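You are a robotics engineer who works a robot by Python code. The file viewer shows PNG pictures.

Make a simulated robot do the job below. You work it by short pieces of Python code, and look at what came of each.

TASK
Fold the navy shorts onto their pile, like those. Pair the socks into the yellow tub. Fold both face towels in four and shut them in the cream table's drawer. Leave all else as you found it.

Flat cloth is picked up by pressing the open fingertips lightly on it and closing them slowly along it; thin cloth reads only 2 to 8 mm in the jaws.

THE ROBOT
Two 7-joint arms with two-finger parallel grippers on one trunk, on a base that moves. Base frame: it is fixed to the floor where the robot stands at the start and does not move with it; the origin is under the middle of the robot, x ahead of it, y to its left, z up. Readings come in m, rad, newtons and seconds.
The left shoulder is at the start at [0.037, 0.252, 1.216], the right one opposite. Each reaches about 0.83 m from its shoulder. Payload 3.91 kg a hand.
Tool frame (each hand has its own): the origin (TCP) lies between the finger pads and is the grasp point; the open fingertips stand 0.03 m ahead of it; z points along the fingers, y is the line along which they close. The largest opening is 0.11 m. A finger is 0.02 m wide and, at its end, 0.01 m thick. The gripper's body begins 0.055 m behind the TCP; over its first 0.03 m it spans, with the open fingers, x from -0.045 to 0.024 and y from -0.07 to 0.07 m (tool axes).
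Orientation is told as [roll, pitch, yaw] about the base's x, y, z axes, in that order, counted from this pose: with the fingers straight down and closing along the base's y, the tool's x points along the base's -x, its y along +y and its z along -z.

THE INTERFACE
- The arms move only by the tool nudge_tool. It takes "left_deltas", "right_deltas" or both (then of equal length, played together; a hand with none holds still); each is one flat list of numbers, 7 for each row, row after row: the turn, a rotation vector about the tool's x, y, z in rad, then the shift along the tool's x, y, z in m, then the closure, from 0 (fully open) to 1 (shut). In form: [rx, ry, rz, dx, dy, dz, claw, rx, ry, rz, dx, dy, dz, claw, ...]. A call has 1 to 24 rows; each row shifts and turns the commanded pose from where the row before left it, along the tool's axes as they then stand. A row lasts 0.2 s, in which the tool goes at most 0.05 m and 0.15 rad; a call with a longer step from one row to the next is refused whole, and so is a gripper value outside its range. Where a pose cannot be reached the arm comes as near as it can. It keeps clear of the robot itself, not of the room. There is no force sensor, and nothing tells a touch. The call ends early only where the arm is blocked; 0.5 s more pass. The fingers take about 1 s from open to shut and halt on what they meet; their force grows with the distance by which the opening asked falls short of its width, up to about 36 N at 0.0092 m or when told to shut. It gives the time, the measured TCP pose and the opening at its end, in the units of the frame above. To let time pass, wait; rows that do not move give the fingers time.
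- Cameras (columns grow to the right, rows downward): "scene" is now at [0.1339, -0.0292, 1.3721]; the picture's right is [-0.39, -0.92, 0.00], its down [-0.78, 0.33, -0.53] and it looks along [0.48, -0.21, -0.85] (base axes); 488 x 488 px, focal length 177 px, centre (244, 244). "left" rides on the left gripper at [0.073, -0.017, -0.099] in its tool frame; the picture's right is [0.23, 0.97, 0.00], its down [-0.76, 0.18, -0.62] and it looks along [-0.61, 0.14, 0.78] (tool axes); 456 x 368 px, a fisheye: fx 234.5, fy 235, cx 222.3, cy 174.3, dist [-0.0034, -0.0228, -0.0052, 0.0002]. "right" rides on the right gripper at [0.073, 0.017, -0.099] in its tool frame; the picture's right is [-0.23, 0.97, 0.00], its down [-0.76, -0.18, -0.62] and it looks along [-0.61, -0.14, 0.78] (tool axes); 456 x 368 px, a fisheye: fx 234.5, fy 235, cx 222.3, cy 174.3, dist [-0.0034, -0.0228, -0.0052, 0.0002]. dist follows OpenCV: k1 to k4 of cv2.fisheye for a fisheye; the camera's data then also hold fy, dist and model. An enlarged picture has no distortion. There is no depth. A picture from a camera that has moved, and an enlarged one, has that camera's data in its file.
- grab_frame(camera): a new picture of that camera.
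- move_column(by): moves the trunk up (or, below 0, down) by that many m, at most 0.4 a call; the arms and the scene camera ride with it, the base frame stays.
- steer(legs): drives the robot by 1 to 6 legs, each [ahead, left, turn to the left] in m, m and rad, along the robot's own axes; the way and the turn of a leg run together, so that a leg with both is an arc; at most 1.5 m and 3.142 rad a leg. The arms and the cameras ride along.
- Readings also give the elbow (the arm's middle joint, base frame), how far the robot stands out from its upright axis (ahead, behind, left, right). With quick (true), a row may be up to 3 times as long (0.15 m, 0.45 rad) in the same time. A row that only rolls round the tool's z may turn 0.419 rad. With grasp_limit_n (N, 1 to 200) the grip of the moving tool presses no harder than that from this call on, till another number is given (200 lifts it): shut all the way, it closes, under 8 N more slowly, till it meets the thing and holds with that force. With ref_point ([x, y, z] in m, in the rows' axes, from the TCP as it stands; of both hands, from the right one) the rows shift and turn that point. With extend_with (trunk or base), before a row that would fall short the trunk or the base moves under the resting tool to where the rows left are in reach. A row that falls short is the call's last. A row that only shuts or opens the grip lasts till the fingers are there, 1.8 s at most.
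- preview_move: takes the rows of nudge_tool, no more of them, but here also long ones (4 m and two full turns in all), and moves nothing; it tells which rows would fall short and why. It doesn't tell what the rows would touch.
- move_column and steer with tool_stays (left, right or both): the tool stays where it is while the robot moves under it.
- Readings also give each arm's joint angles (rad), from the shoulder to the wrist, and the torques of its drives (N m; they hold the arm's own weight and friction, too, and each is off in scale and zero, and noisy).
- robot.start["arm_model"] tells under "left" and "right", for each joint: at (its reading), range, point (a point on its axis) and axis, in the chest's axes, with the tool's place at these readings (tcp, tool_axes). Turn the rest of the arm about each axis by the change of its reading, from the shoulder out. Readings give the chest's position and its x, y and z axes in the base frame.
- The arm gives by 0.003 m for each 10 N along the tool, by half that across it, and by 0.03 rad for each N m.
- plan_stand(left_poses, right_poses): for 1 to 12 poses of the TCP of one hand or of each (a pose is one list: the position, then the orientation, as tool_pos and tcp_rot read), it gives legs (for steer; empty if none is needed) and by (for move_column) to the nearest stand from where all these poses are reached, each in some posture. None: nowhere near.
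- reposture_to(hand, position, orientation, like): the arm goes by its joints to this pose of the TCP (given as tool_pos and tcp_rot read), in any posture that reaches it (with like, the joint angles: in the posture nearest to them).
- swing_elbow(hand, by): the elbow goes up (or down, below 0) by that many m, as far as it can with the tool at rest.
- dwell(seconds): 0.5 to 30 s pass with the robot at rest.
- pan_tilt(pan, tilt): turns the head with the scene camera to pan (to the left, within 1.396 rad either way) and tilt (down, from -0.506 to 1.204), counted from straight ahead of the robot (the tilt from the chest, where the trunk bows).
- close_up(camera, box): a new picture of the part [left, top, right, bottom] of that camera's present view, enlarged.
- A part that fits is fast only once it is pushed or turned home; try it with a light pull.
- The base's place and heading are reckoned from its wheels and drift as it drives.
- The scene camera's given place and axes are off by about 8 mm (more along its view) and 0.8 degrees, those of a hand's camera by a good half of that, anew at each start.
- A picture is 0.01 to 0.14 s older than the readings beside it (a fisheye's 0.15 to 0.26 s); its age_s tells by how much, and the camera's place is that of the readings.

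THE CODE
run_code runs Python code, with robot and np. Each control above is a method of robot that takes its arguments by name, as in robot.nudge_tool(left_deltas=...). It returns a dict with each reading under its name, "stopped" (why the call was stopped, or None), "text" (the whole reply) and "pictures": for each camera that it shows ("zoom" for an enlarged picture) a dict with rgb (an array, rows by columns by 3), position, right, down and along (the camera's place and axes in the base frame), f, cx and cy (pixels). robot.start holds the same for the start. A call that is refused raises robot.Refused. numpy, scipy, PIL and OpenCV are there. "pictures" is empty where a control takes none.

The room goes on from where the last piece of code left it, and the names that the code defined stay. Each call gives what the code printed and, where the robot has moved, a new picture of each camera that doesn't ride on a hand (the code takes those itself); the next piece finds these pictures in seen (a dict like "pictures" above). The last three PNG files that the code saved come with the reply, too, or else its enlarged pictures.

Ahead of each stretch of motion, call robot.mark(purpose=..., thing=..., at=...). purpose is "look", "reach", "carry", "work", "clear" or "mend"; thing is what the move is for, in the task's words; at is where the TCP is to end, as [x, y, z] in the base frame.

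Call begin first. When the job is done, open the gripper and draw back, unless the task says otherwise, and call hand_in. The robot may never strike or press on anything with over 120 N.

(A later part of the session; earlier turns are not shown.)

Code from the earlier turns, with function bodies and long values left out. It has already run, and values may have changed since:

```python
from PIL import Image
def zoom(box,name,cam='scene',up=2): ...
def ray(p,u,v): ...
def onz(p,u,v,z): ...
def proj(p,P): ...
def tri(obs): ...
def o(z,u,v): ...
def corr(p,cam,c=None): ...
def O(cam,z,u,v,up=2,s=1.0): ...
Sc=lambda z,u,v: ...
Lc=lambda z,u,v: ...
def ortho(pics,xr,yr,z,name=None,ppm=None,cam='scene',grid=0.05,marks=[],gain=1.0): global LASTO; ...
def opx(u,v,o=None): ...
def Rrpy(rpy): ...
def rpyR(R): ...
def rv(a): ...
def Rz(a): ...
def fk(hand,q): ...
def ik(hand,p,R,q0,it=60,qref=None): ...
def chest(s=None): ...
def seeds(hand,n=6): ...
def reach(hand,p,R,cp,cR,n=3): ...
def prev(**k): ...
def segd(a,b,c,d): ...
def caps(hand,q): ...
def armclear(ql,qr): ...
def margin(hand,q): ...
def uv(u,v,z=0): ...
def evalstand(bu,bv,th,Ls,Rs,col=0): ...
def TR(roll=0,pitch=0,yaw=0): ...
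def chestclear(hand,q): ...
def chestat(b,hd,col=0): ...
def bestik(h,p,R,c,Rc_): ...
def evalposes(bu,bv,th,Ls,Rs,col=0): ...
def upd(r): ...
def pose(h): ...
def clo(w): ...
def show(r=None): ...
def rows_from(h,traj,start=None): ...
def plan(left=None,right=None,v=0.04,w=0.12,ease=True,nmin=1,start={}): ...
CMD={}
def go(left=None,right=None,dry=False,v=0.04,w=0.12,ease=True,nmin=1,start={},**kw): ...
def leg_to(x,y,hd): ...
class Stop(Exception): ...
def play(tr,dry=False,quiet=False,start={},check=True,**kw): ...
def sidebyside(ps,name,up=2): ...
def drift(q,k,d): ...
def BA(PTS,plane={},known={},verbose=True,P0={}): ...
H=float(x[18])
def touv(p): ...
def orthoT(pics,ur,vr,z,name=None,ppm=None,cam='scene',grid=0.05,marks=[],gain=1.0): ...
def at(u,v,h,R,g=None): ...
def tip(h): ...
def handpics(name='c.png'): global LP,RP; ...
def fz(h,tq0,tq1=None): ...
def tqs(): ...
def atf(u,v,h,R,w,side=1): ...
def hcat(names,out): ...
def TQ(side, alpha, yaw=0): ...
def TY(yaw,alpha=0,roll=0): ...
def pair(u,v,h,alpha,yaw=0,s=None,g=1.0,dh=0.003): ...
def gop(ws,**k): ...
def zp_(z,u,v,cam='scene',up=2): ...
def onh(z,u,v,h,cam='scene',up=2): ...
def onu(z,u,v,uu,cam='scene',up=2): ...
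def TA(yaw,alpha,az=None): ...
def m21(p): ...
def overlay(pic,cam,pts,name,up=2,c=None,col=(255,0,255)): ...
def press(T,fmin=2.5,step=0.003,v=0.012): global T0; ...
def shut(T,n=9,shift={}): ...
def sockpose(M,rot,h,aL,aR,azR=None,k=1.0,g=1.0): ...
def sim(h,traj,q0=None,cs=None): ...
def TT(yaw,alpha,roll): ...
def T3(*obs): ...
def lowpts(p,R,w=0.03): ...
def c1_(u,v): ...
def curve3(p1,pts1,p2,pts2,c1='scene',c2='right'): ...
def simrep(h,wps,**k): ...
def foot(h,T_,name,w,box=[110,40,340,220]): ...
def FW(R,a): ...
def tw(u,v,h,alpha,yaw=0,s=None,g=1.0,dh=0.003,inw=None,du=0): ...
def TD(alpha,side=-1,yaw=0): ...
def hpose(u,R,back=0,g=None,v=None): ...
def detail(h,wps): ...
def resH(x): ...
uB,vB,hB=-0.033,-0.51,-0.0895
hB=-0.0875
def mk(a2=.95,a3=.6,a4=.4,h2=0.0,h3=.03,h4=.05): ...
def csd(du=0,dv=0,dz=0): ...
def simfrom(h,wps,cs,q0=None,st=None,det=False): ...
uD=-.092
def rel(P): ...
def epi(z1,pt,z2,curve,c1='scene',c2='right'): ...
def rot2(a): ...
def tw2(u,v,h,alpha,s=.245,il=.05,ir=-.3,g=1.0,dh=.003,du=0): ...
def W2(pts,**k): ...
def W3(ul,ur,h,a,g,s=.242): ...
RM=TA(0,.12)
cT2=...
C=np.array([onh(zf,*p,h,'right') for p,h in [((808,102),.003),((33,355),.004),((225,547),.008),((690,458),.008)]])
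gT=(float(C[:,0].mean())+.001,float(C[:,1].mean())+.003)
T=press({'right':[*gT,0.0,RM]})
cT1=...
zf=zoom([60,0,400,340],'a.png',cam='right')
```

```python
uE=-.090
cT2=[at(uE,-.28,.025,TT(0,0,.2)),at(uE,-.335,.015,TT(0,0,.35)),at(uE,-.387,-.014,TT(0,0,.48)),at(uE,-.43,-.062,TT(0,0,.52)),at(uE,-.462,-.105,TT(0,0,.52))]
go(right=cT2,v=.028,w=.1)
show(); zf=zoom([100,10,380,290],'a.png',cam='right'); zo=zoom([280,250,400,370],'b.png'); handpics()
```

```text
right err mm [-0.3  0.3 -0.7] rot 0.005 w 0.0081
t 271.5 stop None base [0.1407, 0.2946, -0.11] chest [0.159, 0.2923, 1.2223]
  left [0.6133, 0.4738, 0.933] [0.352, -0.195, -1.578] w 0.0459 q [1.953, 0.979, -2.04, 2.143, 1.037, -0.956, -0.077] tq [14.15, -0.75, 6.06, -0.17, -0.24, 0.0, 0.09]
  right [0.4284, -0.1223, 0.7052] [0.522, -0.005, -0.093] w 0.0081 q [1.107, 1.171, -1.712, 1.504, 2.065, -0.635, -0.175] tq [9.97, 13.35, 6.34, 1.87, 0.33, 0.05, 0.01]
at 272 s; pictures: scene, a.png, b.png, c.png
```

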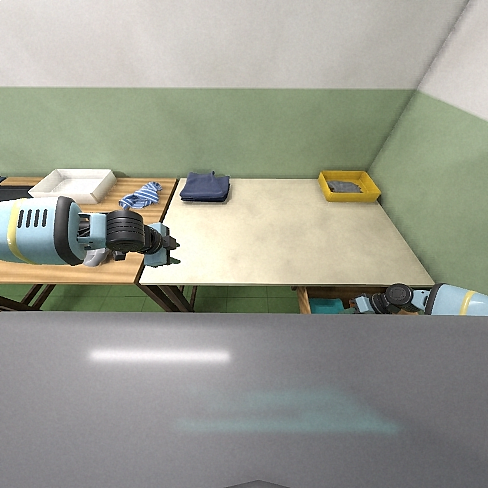

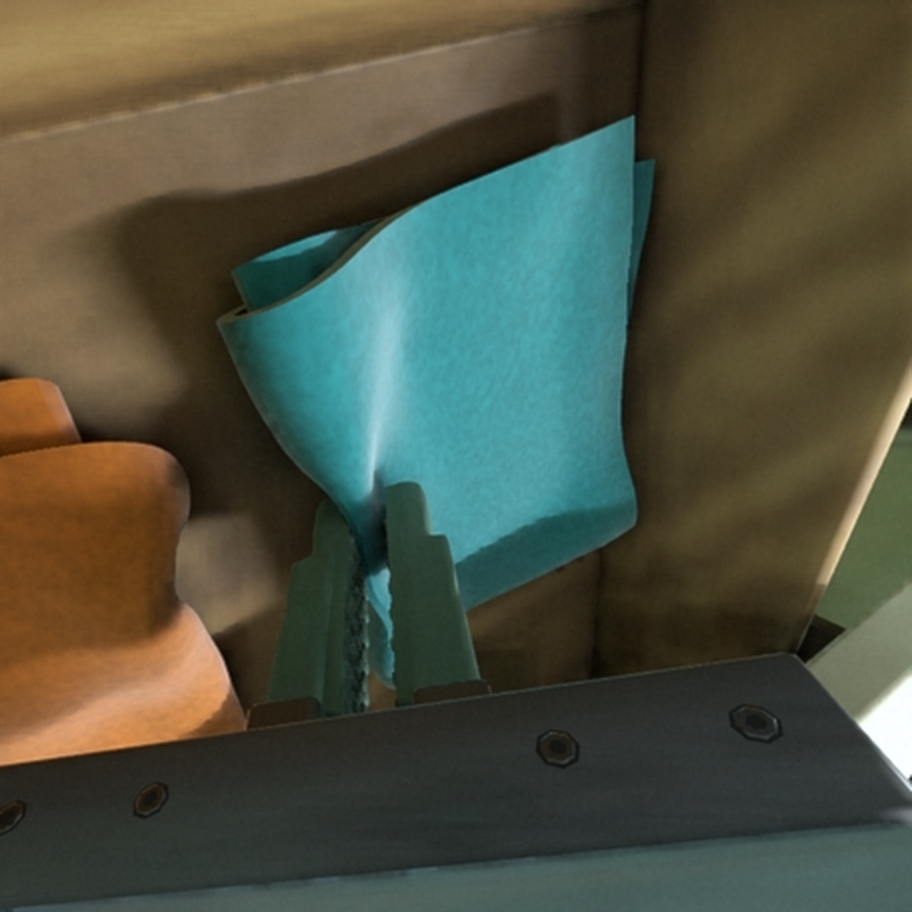

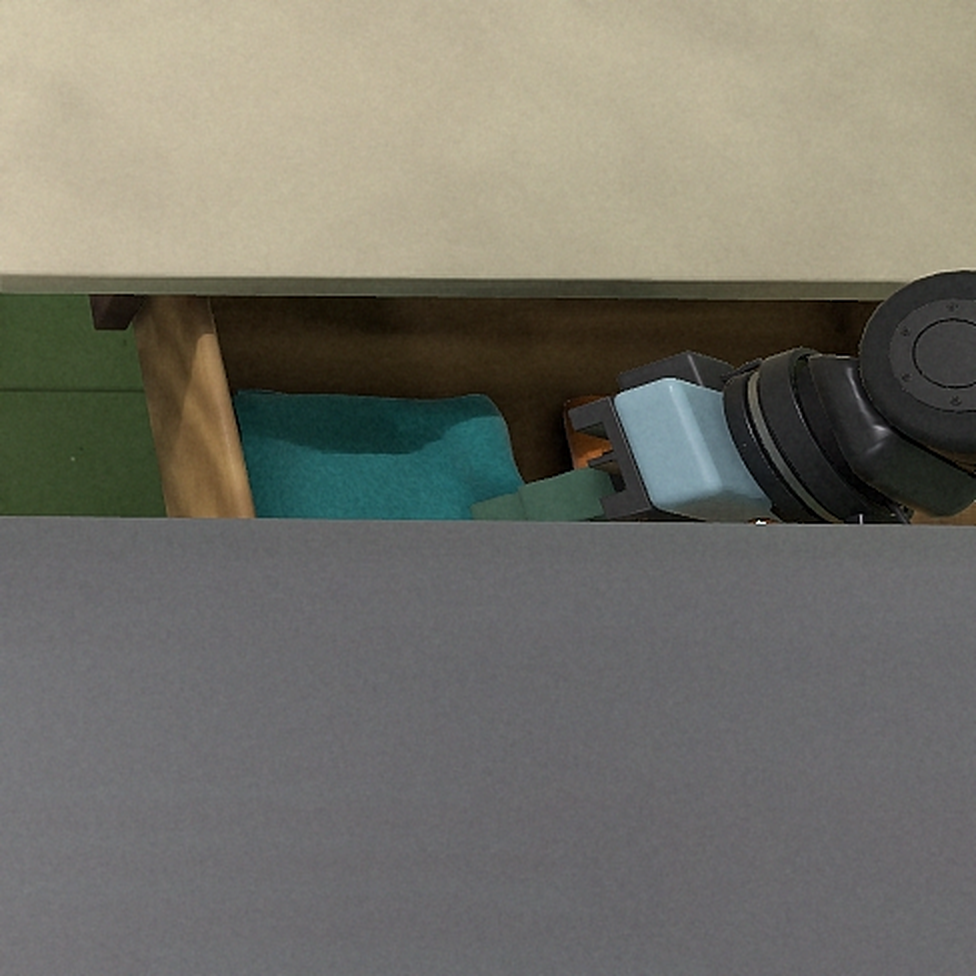

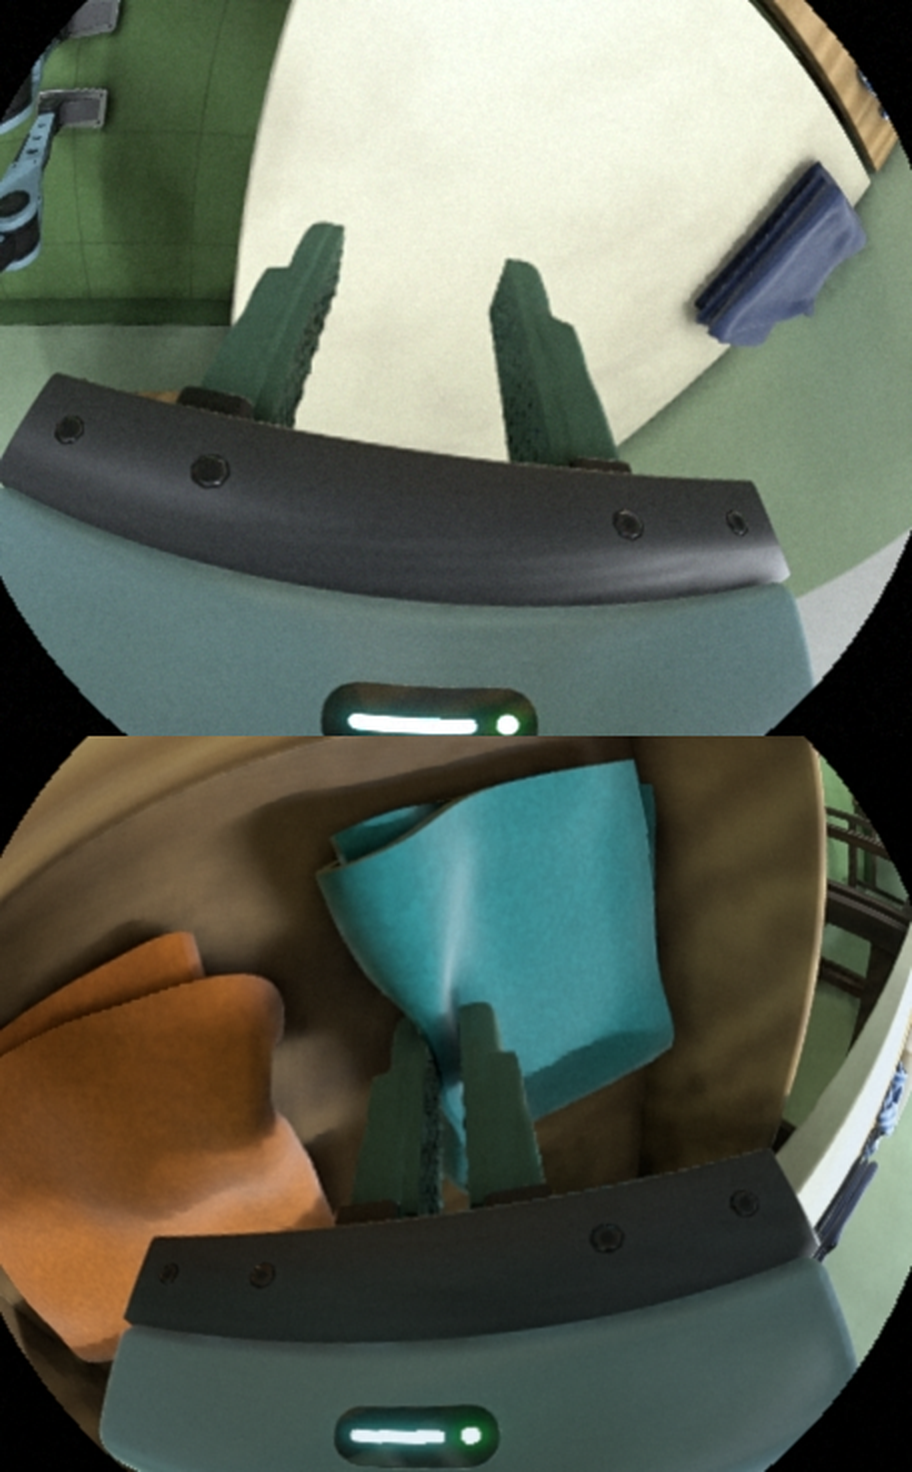

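```python
rl=[at(uE,-.468,-.108,TT(0,0,.52),1.0),at(uE,-.470,-.107,TT(0,0,.52),clo(.022)),at(uE,-.478,-.099,TT(0,0,.52),clo(.036)),at(uE,-.497,-.068,TT(0,0,.45),clo(.04)),at(-.095,-.495,-.015,TT(0,.05,.25)),at(-.105,-.485,.03,TT(0,.12,.08))]
robot.mark(purpose='clear',thing='teal face towel',at=[float(x) for x in rl[-1][0]])
simfrom('right',rl,chest())
go(right=rl,v=.022,w=.1,nmin=10)
zf=zoom([70,0,390,320],'a.png',cam='right'); handpics()
orthoT([('right',RP)],(-.27,.02),(-.73,-.29),H-.115,'b.png',ppm=2200,grid=.02)
```

```text
err 0.0 margin 0.34 wall [0.066 0.119 0.162 0.208] chest 0.25 [ 1.43  1.48 -1.77  2.18  1.11 -0.95  0.8 ]
right err mm [1.3 0.4 0.3] rot 0.007 w 0.0397
at 274 s; pictures: scene, a.png, c.png, b.png
```

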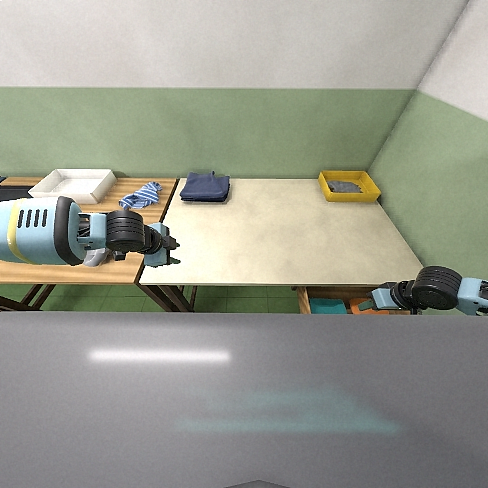

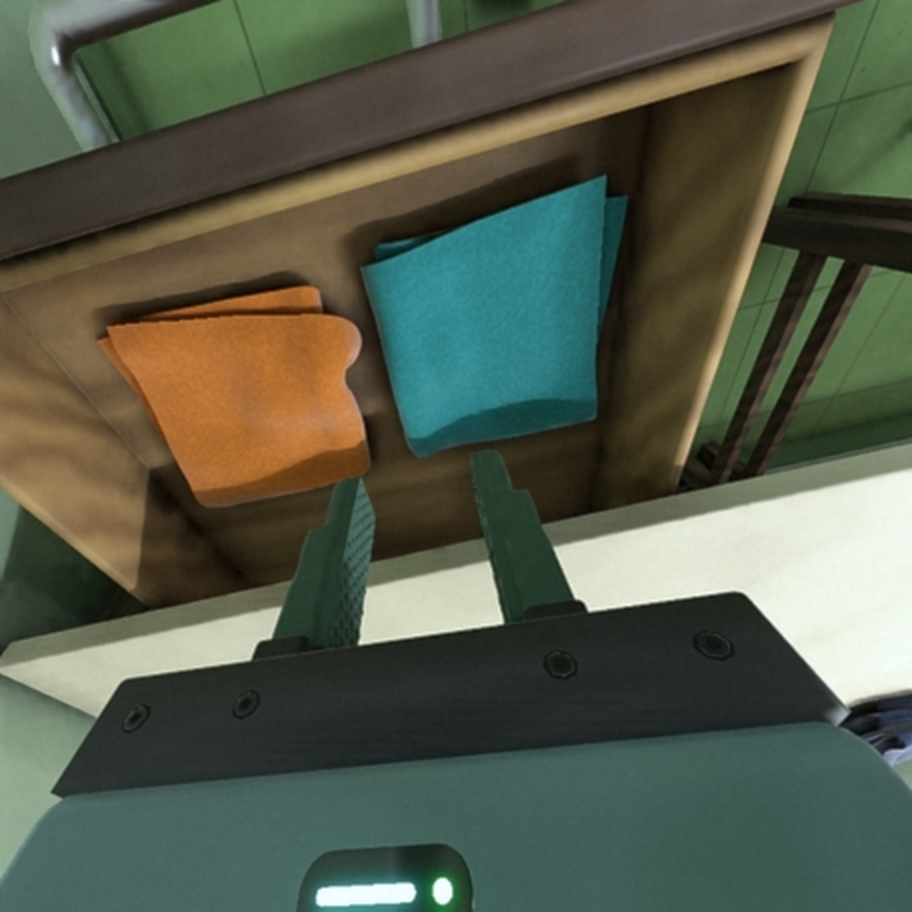

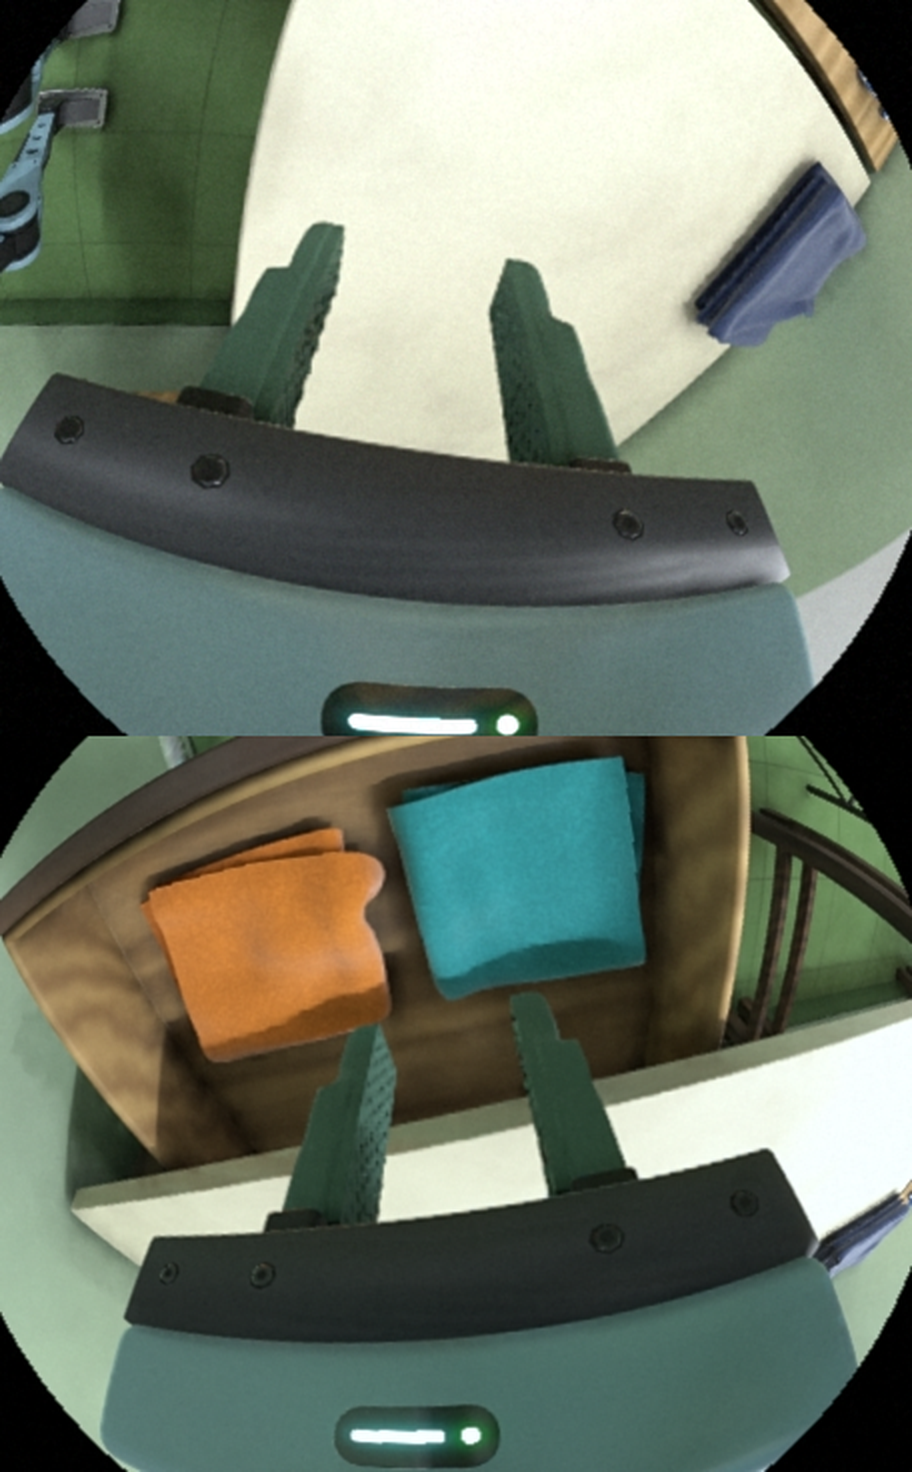

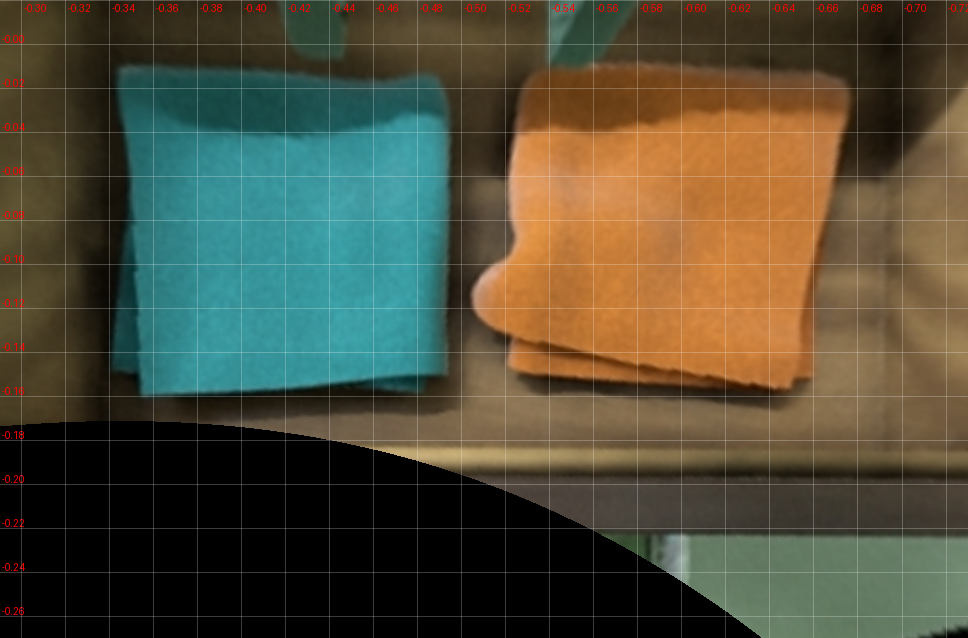

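```python
for h in(-.028,-.035): print(onh(zf,300,85,h,'right'),onh(zf,560,5,h,'right'),onh(zf,100,152,h,'right'),'table',onh(zf,450,560,0,'right'))
print('handle',onh(zf,55,45,-.0875,'right'),onh(zf,424,10,-.0875,'right'))
RPu=TA(0,.72); vP=-.50
ap=[at(-.19,-.49,.025,TA(0,.33)),at(-.245,-.497,-.01,TA(0,.58)),at(-.238,vP,-.057,RPu)]
pu=[at(-.2,vP,-.059,RPu),at(-.012,vP,-.059,RPu)]
q,s=simfrom('right',ap,chest(),det=True); q,s=simfrom('right',pu,chest(),q,s,det=True)
```

```text
[-0.2128 -0.4914 -0.028 ] [-0.2118 -0.4129 -0.028 ] [-0.2126 -0.5582 -0.028 ] table [-0.0147 -0.4805  0.    ]
[-0.2135 -0.4919 -0.035 ] [-0.2125 -0.4103 -0.035 ] [-0.2133 -0.5613 -0.035 ] table [-0.0147 -0.4805  0.    ]
handle [-0.2465 -0.5792 -0.0875] [-0.2269 -0.4429 -0.0875]
[-0.13 -0.49  0.03] 0.0 [ 1.31  1.54 -1.71  2.26  0.97 -0.91  0.88] [-0.36 -0.67  0.41] 0.23
[-0.16 -0.49  0.03] 0.0 [ 1.23  1.64 -1.78  2.38  0.66 -0.83  1.07] [-0.39 -0.67  0.42] 0.2
[-0.2  -0.49  0.02] 0.0 [ 1.16  1.71 -1.9   2.45  0.27 -0.77  1.31] [-0.41 -0.67  0.44] 0.18
[-0.23 -0.49  0.01] 0.0 [ 1.14  1.74 -2.13  2.44 -0.27 -0.71  1.67] [-0.42 -0.67  0.44] 0.18
[-0.24 -0.5  -0.01] 0.0 [ 1.15  1.65 -2.33  2.34 -0.7  -0.8   2.02] [-0.41 -0.67  0.42] 0.17
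[-0.24 -0.5  -0.04] 0.0 [ 1.13  1.51 -2.41  2.22 -0.89 -0.94  2.23] [-0.37 -0.67  0.39] 0.18
[-0.24 -0.5  -0.06] 0.0 [ 1.1   1.42 -2.42  2.14 -0.94 -1.02  2.33] [-0.36 -0.67  0.37] 0.18
  err 0.0 margin 0.06 wall [0.062 0.163 0.255 0.235] chest 0.17 [ 1.1   1.42 -2.42  2.14 -0.94 -1.02  2.33]
[-0.22 -0.5  -0.06] 0.0 [ 1.14  1.41 -2.4   2.13 -0.89 -0.98  2.3 ] [-0.35 -0.67  0.37] 0.19
[-0.18 -0.5  -0.06] 0.0 [ 1.21  1.39 -2.35  2.12 -0.77 -0.9   2.24] [-0.34 -0.67  0.37] 0.19
[-0.14 -0.5  -0.06] 0.0 [ 1.28  1.36 -2.32  2.08 -0.66 -0.84  2.18] [-0.33 -0.66  0.36] 0.2
[-0.1  -0.5  -0.06] 0.0 [ 1.34  1.32 -2.28  2.03 -0.54 -0.78  2.13] [-0.31 -0.66  0.36] 0.21
[-0.06 -0.5  -0.06] 0.0 [ 1.4   1.27 -2.26  1.97 -0.44 -0.73  2.08] [-0.29 -0.65  0.36] 0.23
[-0.03 -0.5  -0.06] 0.0 [ 1.44  1.22 -2.25  1.91 -0.36 -0.69  2.06] [-0.27 -0.65  0.36] 0.25
[-0.01 -0.5  -0.06] 0.0 [ 1.46  1.19 -2.24  1.88 -0.32 -0.66  2.04] [-0.26 -0.64  0.36] 0.26
  err 0.0 margin 0.17 wall [0.07  0.165 0.255 0.235] chest 0.19 [ 1.46  1.19 -2.24  1.88 -0.32 -0.66  2.04]
at 274 s; pictures: none, as the robot has not moved
```

```python
vP=-.512
ap=[at(-.185,-.505,.008,TA(0,.3)),at(-.243,-.51,-.015,TA(0,.58)),at(-.234,vP,-.058,RPu)]
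q,s=simfrom('right',ap,chest()); simfrom('right',[at(.002,vP,-.059,RPu)],chest(),q,s)
robot.mark(purpose='reach',thing="the cream table's drawer",at=[float(x) for x in ap[-1][0]])
go(right=ap,v=.035,w=.12)
zf=zoom([60,0,400,340],'b.png',cam='right'); print(tip('right'))
T0=tqs()
```

```text
err 0.0 margin 0.14 wall [0.062 0.156 0.243 0.223] chest 0.19 [ 1.12  1.44 -2.43  2.12 -0.96 -0.98  2.35]
  err 0.0 margin 0.16 wall [0.068 0.157 0.243 0.223] chest 0.2 [ 1.48  1.19 -2.25  1.83 -0.31 -0.61  2.05]
right err mm [-0.4 -0.2 -0.4] rot 0.004 w 0.0397
[-0.23428253 -0.51218723 -0.05830332]
at 277 s; pictures: scene, b.png
```

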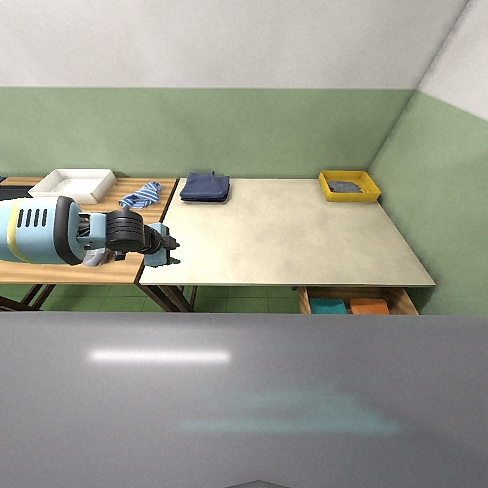

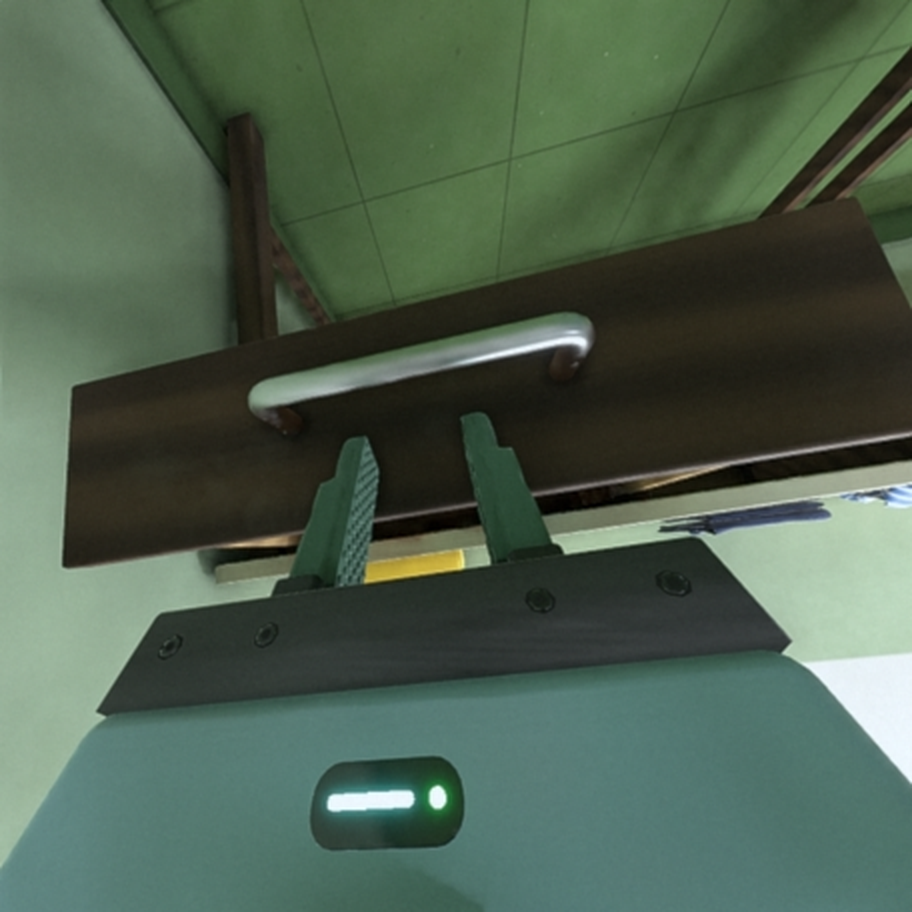

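```python
us=[-.226,-.216,-.202,-.182,-.158,-.132,-.106,-.080,-.056,-.036,-.021,-.011,-.004,.001,.001]
tr={'right':[at(u,vP,-.059,RPu,clo(.04)) for u in us]}
robot.mark(purpose='work',thing="the cream table's drawer (shut it)",at=[float(x) for x in tr['right'][-1][0]])
play(tr)
print(tip('right'),fz('right',T0['right'])); show()
zf=zoom([60,0,400,340],'b.png',cam='right'); zo=zoom([285,250,435,330],'a.png')
```

```text
right err mm [-3.9 -0.4  0.3] rot 0.012 w 0.04
[-0.00307184 -0.51299804 -0.05887895] [-28.49513766  -0.3654385   11.18705036]
t 279.7 stop None base [0.1405, 0.2946, -0.11] chest [0.1585, 0.2926, 1.2219]
  left [0.6125, 0.4739, 0.9334] [0.352, -0.195, -1.58] w 0.0459 q [1.967, 0.977, -2.053, 2.145, 1.038, -0.951, -0.072] tq [14.07, -0.73, 5.98, -0.03, -0.29, -0.05, 0.09]
  right [0.4925, -0.1645, 0.7487] [-0.006, -0.71, -0.094] w 0.04 q [1.297, 1.237, -2.009, 1.841, -0.229, -0.595, 1.885] tq [12.86, 7.65, 10.65, 1.02, -1.26, -0.24, -0.22]
at 280 s; pictures: scene, b.png, a.png
```

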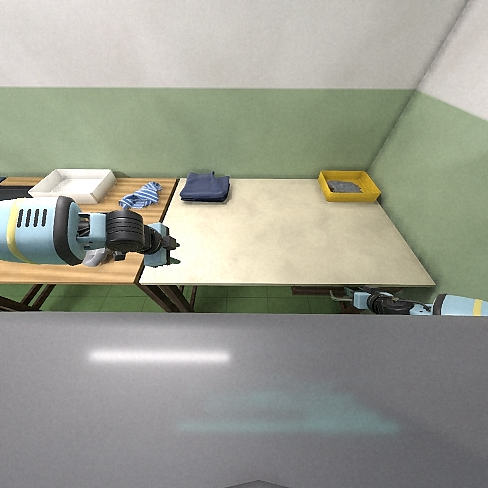

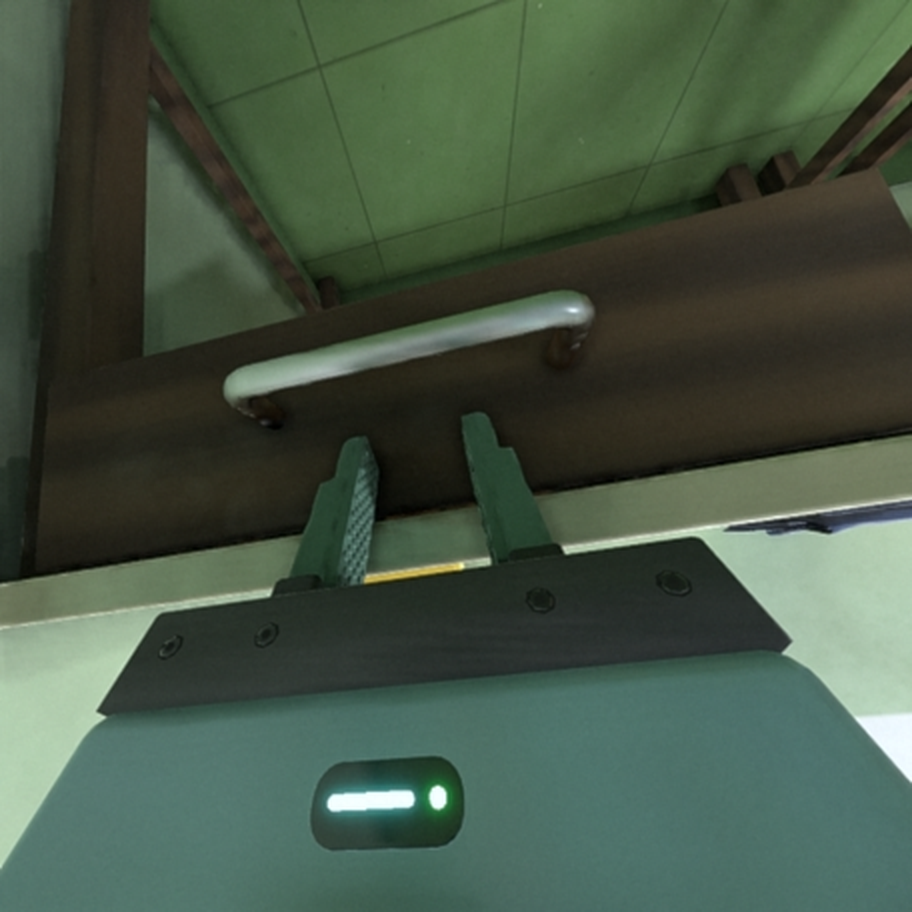

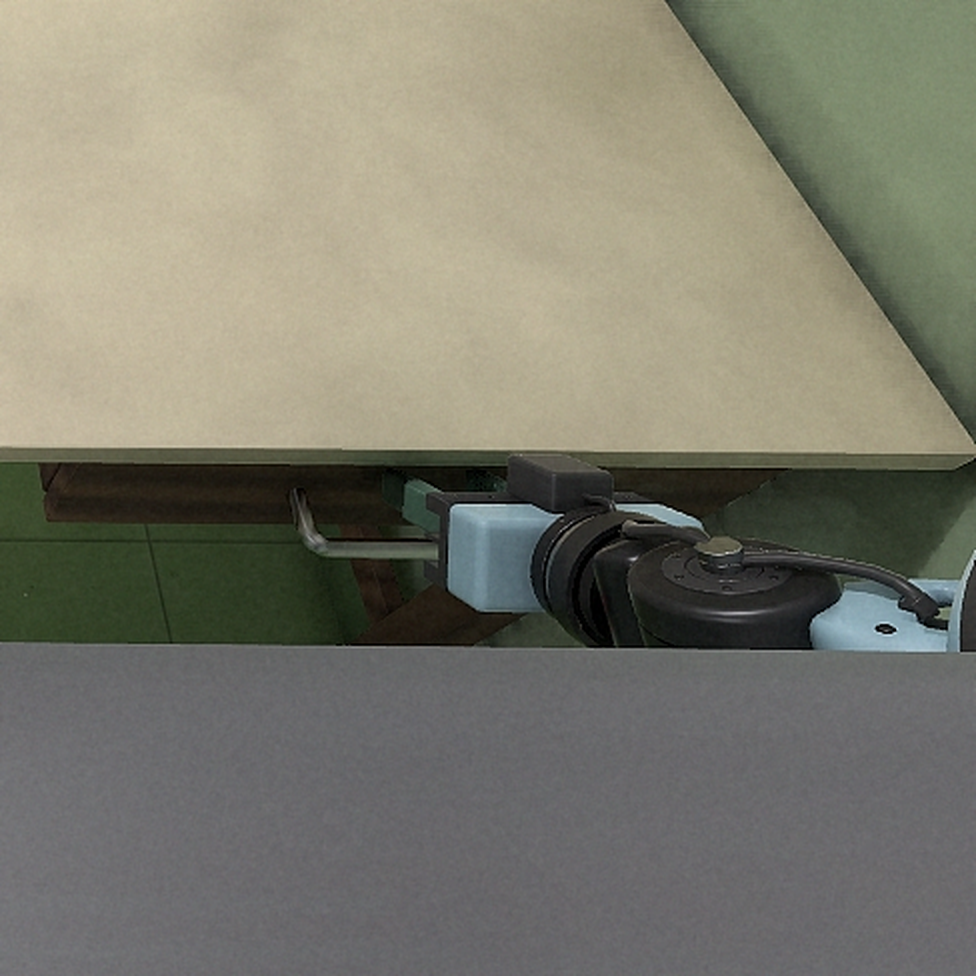

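```python
print('bar',T3(zp_(zo,322,548),zp_(zf,580,303,'right')),'was',uB,hB)
cl=[at(-.04,vP,-.045,RPu,clo(.055)),at(-.085,-.505,.0,TA(0,.6),clo(.09)),at(-.10,-.50,.03,TA(0,.5),0.0)]
simfrom('right',cl,chest())
robot.mark(purpose='clear',thing="the cream table's drawer",at=[float(x) for x in cl[-1][0]])
go(right=cl,v=.03,start={'right':CMD['right']})
show()
zo=zoom([285,250,435,330],'a.png'); z1=zoom([170,155,240,225],'b.png'); z2=zoom([310,155,390,215],'c.png')
```

```text
bar (array([-0.031, -0.448, -0.082]), array([0.0039, 0.0039])) was -0.033 -0.0875
  err 0.0 margin 0.21 wall [0.063 0.16  0.243 0.222] chest 0.21 [ 1.48  1.59 -2.03  2.3   0.34 -0.73  1.29]
right err mm [-0.2  0.1  0.8] rot 0.004 w 0.11
t 281.4 stop None base [0.1407, 0.2946, -0.11] chest [0.1595, 0.2926, 1.2218]
  left [0.6132, 0.474, 0.9329] [0.352, -0.195, -1.578] w 0.0459 q [1.967, 0.977, -2.053, 2.145, 1.038, -0.951, -0.072] tq [14.18, -1.26, 6.11, -0.28, -0.24, -0.02, 0.07]
  right [0.4021, -0.1432, 0.842] [-0.002, -0.497, -0.092] w 0.11 q [1.393, 1.593, -1.944, 2.306, 0.337, -0.735, 1.292] tq [5.27, 7.98, 6.79, 3.58, -0.33, 0.1, -0.05]
at 281 s; pictures: scene, a.png, b.png, c.png
```

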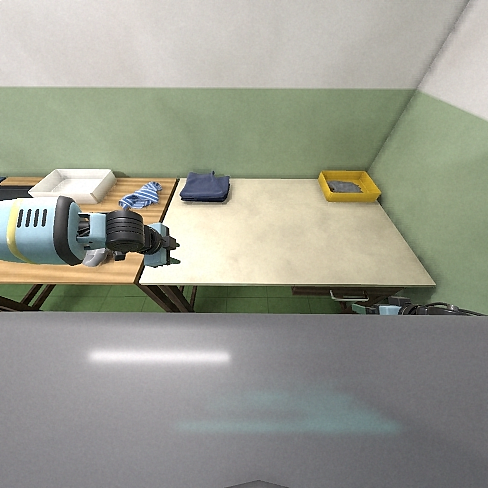

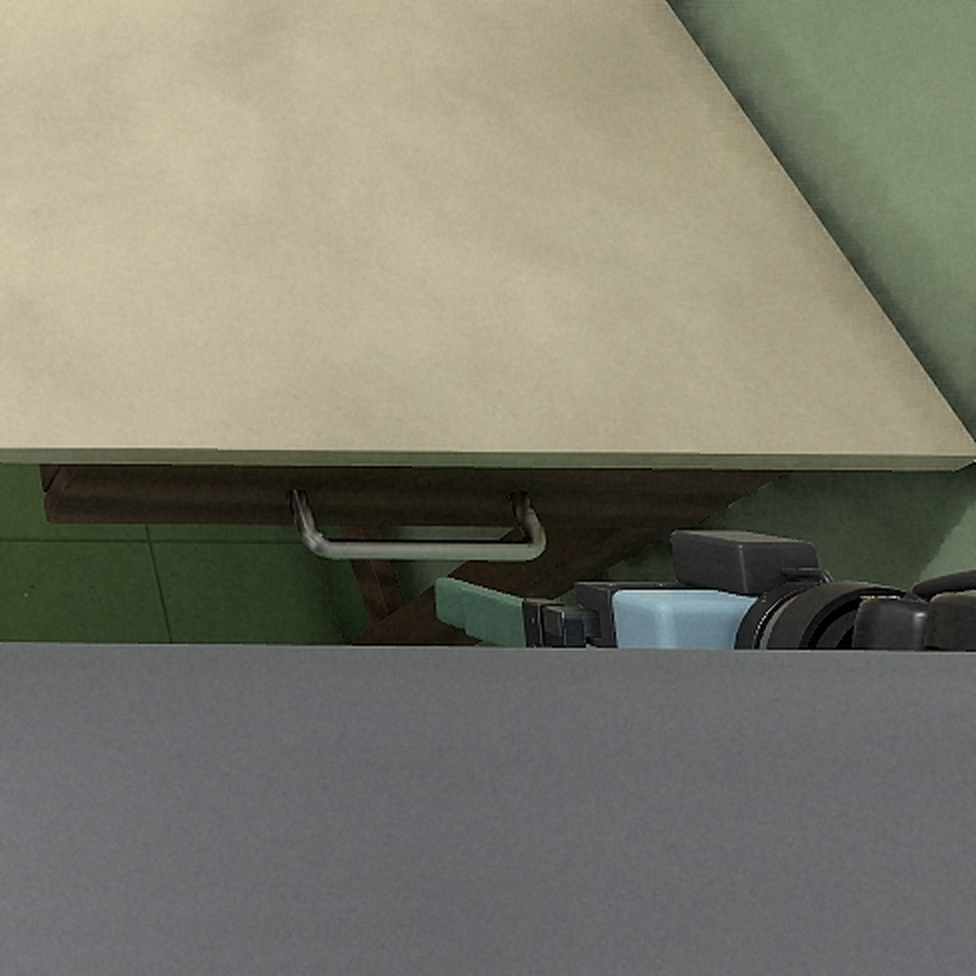

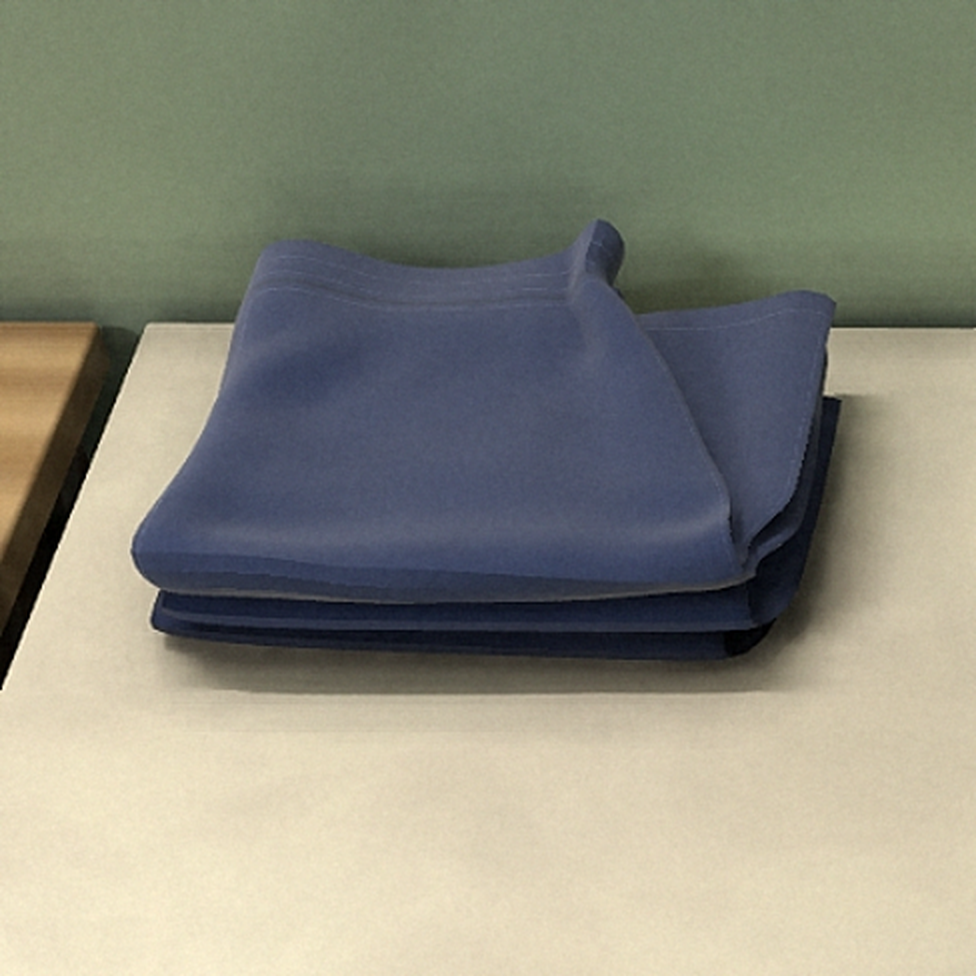

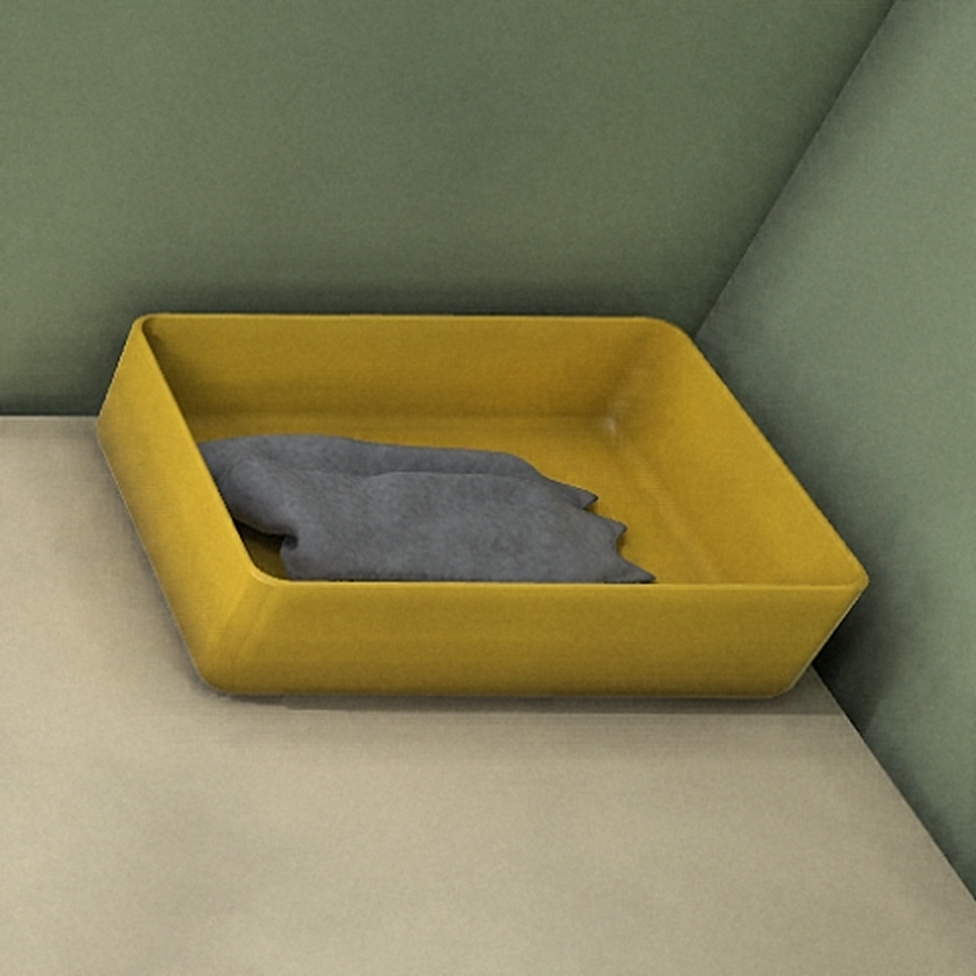

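```python
z1=zoom([190,163,235,208],'a.png'); zl=zoom([340,70,440,180],'b.png',cam='left')
for z_,n in((z1,'a.png'),(zl,'b.png')):
    im=Image.fromarray((255*(z_['rgb']/255.)**.65).astype('uint8')); im.resize((im.width*2,im.height*2),Image.LANCZOS).save(n)
```

```text
at 281 s; pictures: a.png, b.png
```

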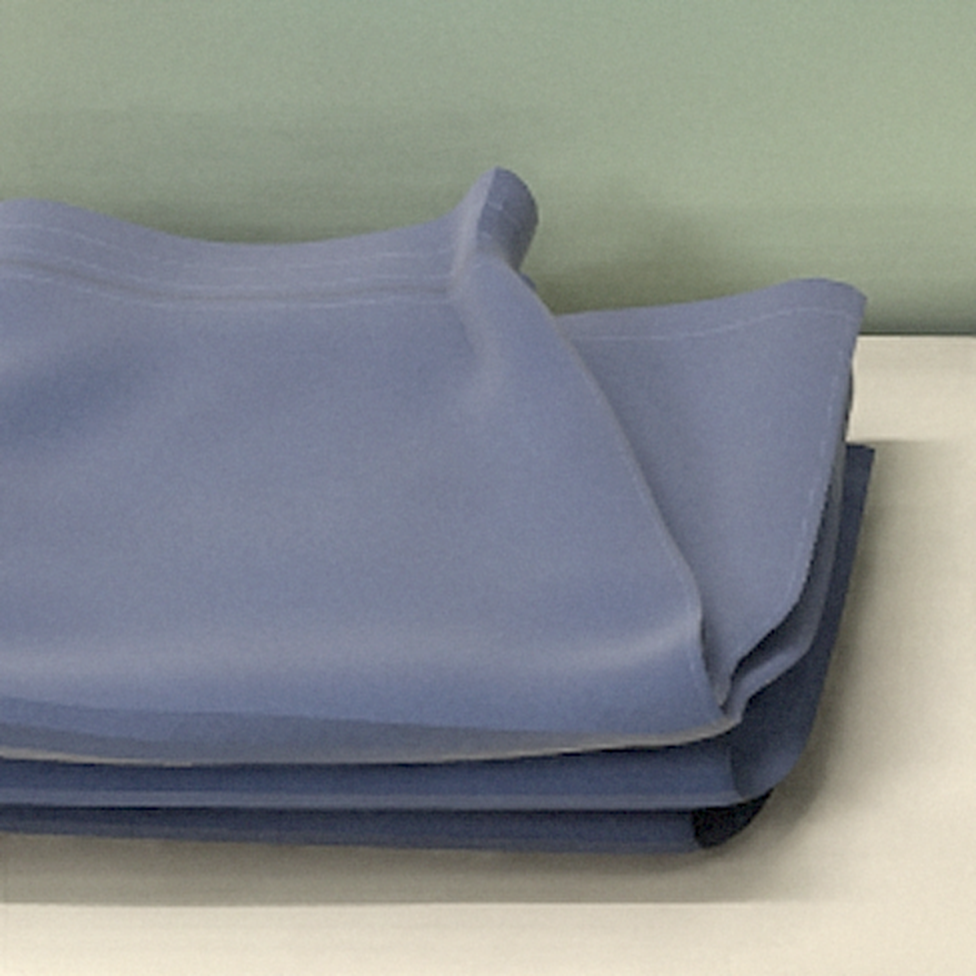

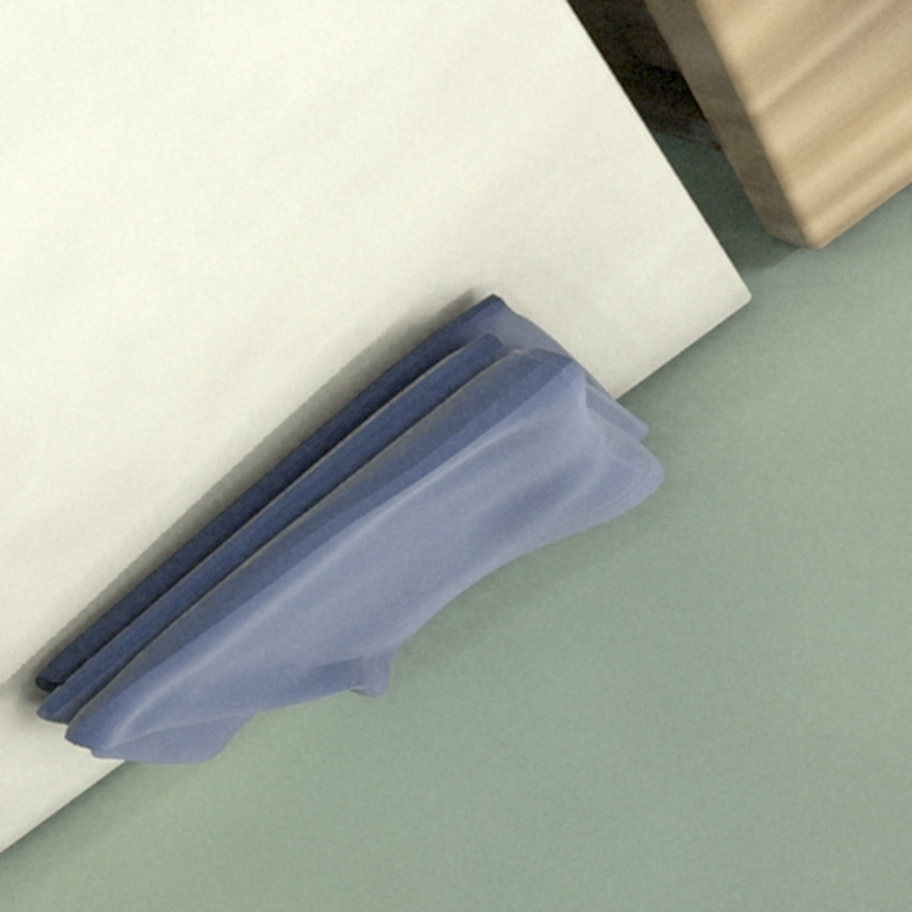

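```python
print('peak',T3(zp_(z1,497,168),zp_(zl,385,692,'left')))
print('far-left',T3(zp_(z1,10,200),zp_(zl,660,478,'left')))
print('hem right',T3(zp_(z1,862,293),zp_(zl,205,760,'left')))
b=epi(z1,(270,243),zl,[(400,648),(450,605),(500,570),(560,540),(620,512)],'scene','left'); print('waist mid',b)
b=epi(z1,(300,650),zl,[(130,730),(220,635),(320,550),(430,468),(560,405)],'scene','left'); print('fold top',b)
print('near right',T3(zp_(z1,735,722),zp_(zl,68,738,'left')), 'pile2',T3(zp_(z1,745,805),zp_(zl,38,713,'left')))
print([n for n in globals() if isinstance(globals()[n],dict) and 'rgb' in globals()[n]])
```

```text
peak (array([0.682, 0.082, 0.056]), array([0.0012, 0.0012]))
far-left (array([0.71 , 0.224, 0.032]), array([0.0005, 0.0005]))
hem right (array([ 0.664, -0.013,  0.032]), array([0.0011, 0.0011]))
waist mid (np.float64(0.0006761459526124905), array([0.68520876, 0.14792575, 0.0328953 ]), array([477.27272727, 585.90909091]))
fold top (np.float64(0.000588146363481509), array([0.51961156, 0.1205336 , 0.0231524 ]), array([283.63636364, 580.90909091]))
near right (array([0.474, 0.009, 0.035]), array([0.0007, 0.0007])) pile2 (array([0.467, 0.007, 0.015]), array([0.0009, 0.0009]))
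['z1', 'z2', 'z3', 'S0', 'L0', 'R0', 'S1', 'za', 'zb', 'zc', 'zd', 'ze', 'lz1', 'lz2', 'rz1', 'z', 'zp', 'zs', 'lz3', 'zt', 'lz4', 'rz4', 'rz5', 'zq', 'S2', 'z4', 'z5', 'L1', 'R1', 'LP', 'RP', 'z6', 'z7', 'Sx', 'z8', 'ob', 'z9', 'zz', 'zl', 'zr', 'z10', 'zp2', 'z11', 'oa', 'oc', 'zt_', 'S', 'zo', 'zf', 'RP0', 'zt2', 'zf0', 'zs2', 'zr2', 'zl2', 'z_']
at 281 s; pictures: none, as the robot has not moved
```

```python
zw=zoom([0,140,200,340],'a.png')
Image.fromarray(robot.start['pictures']['scene']['rgb']).resize((976,976),Image.LANCZOS).save('b.png')
handpics()
```

```text
at 281 s; pictures: a.png, b.png, c.png
```

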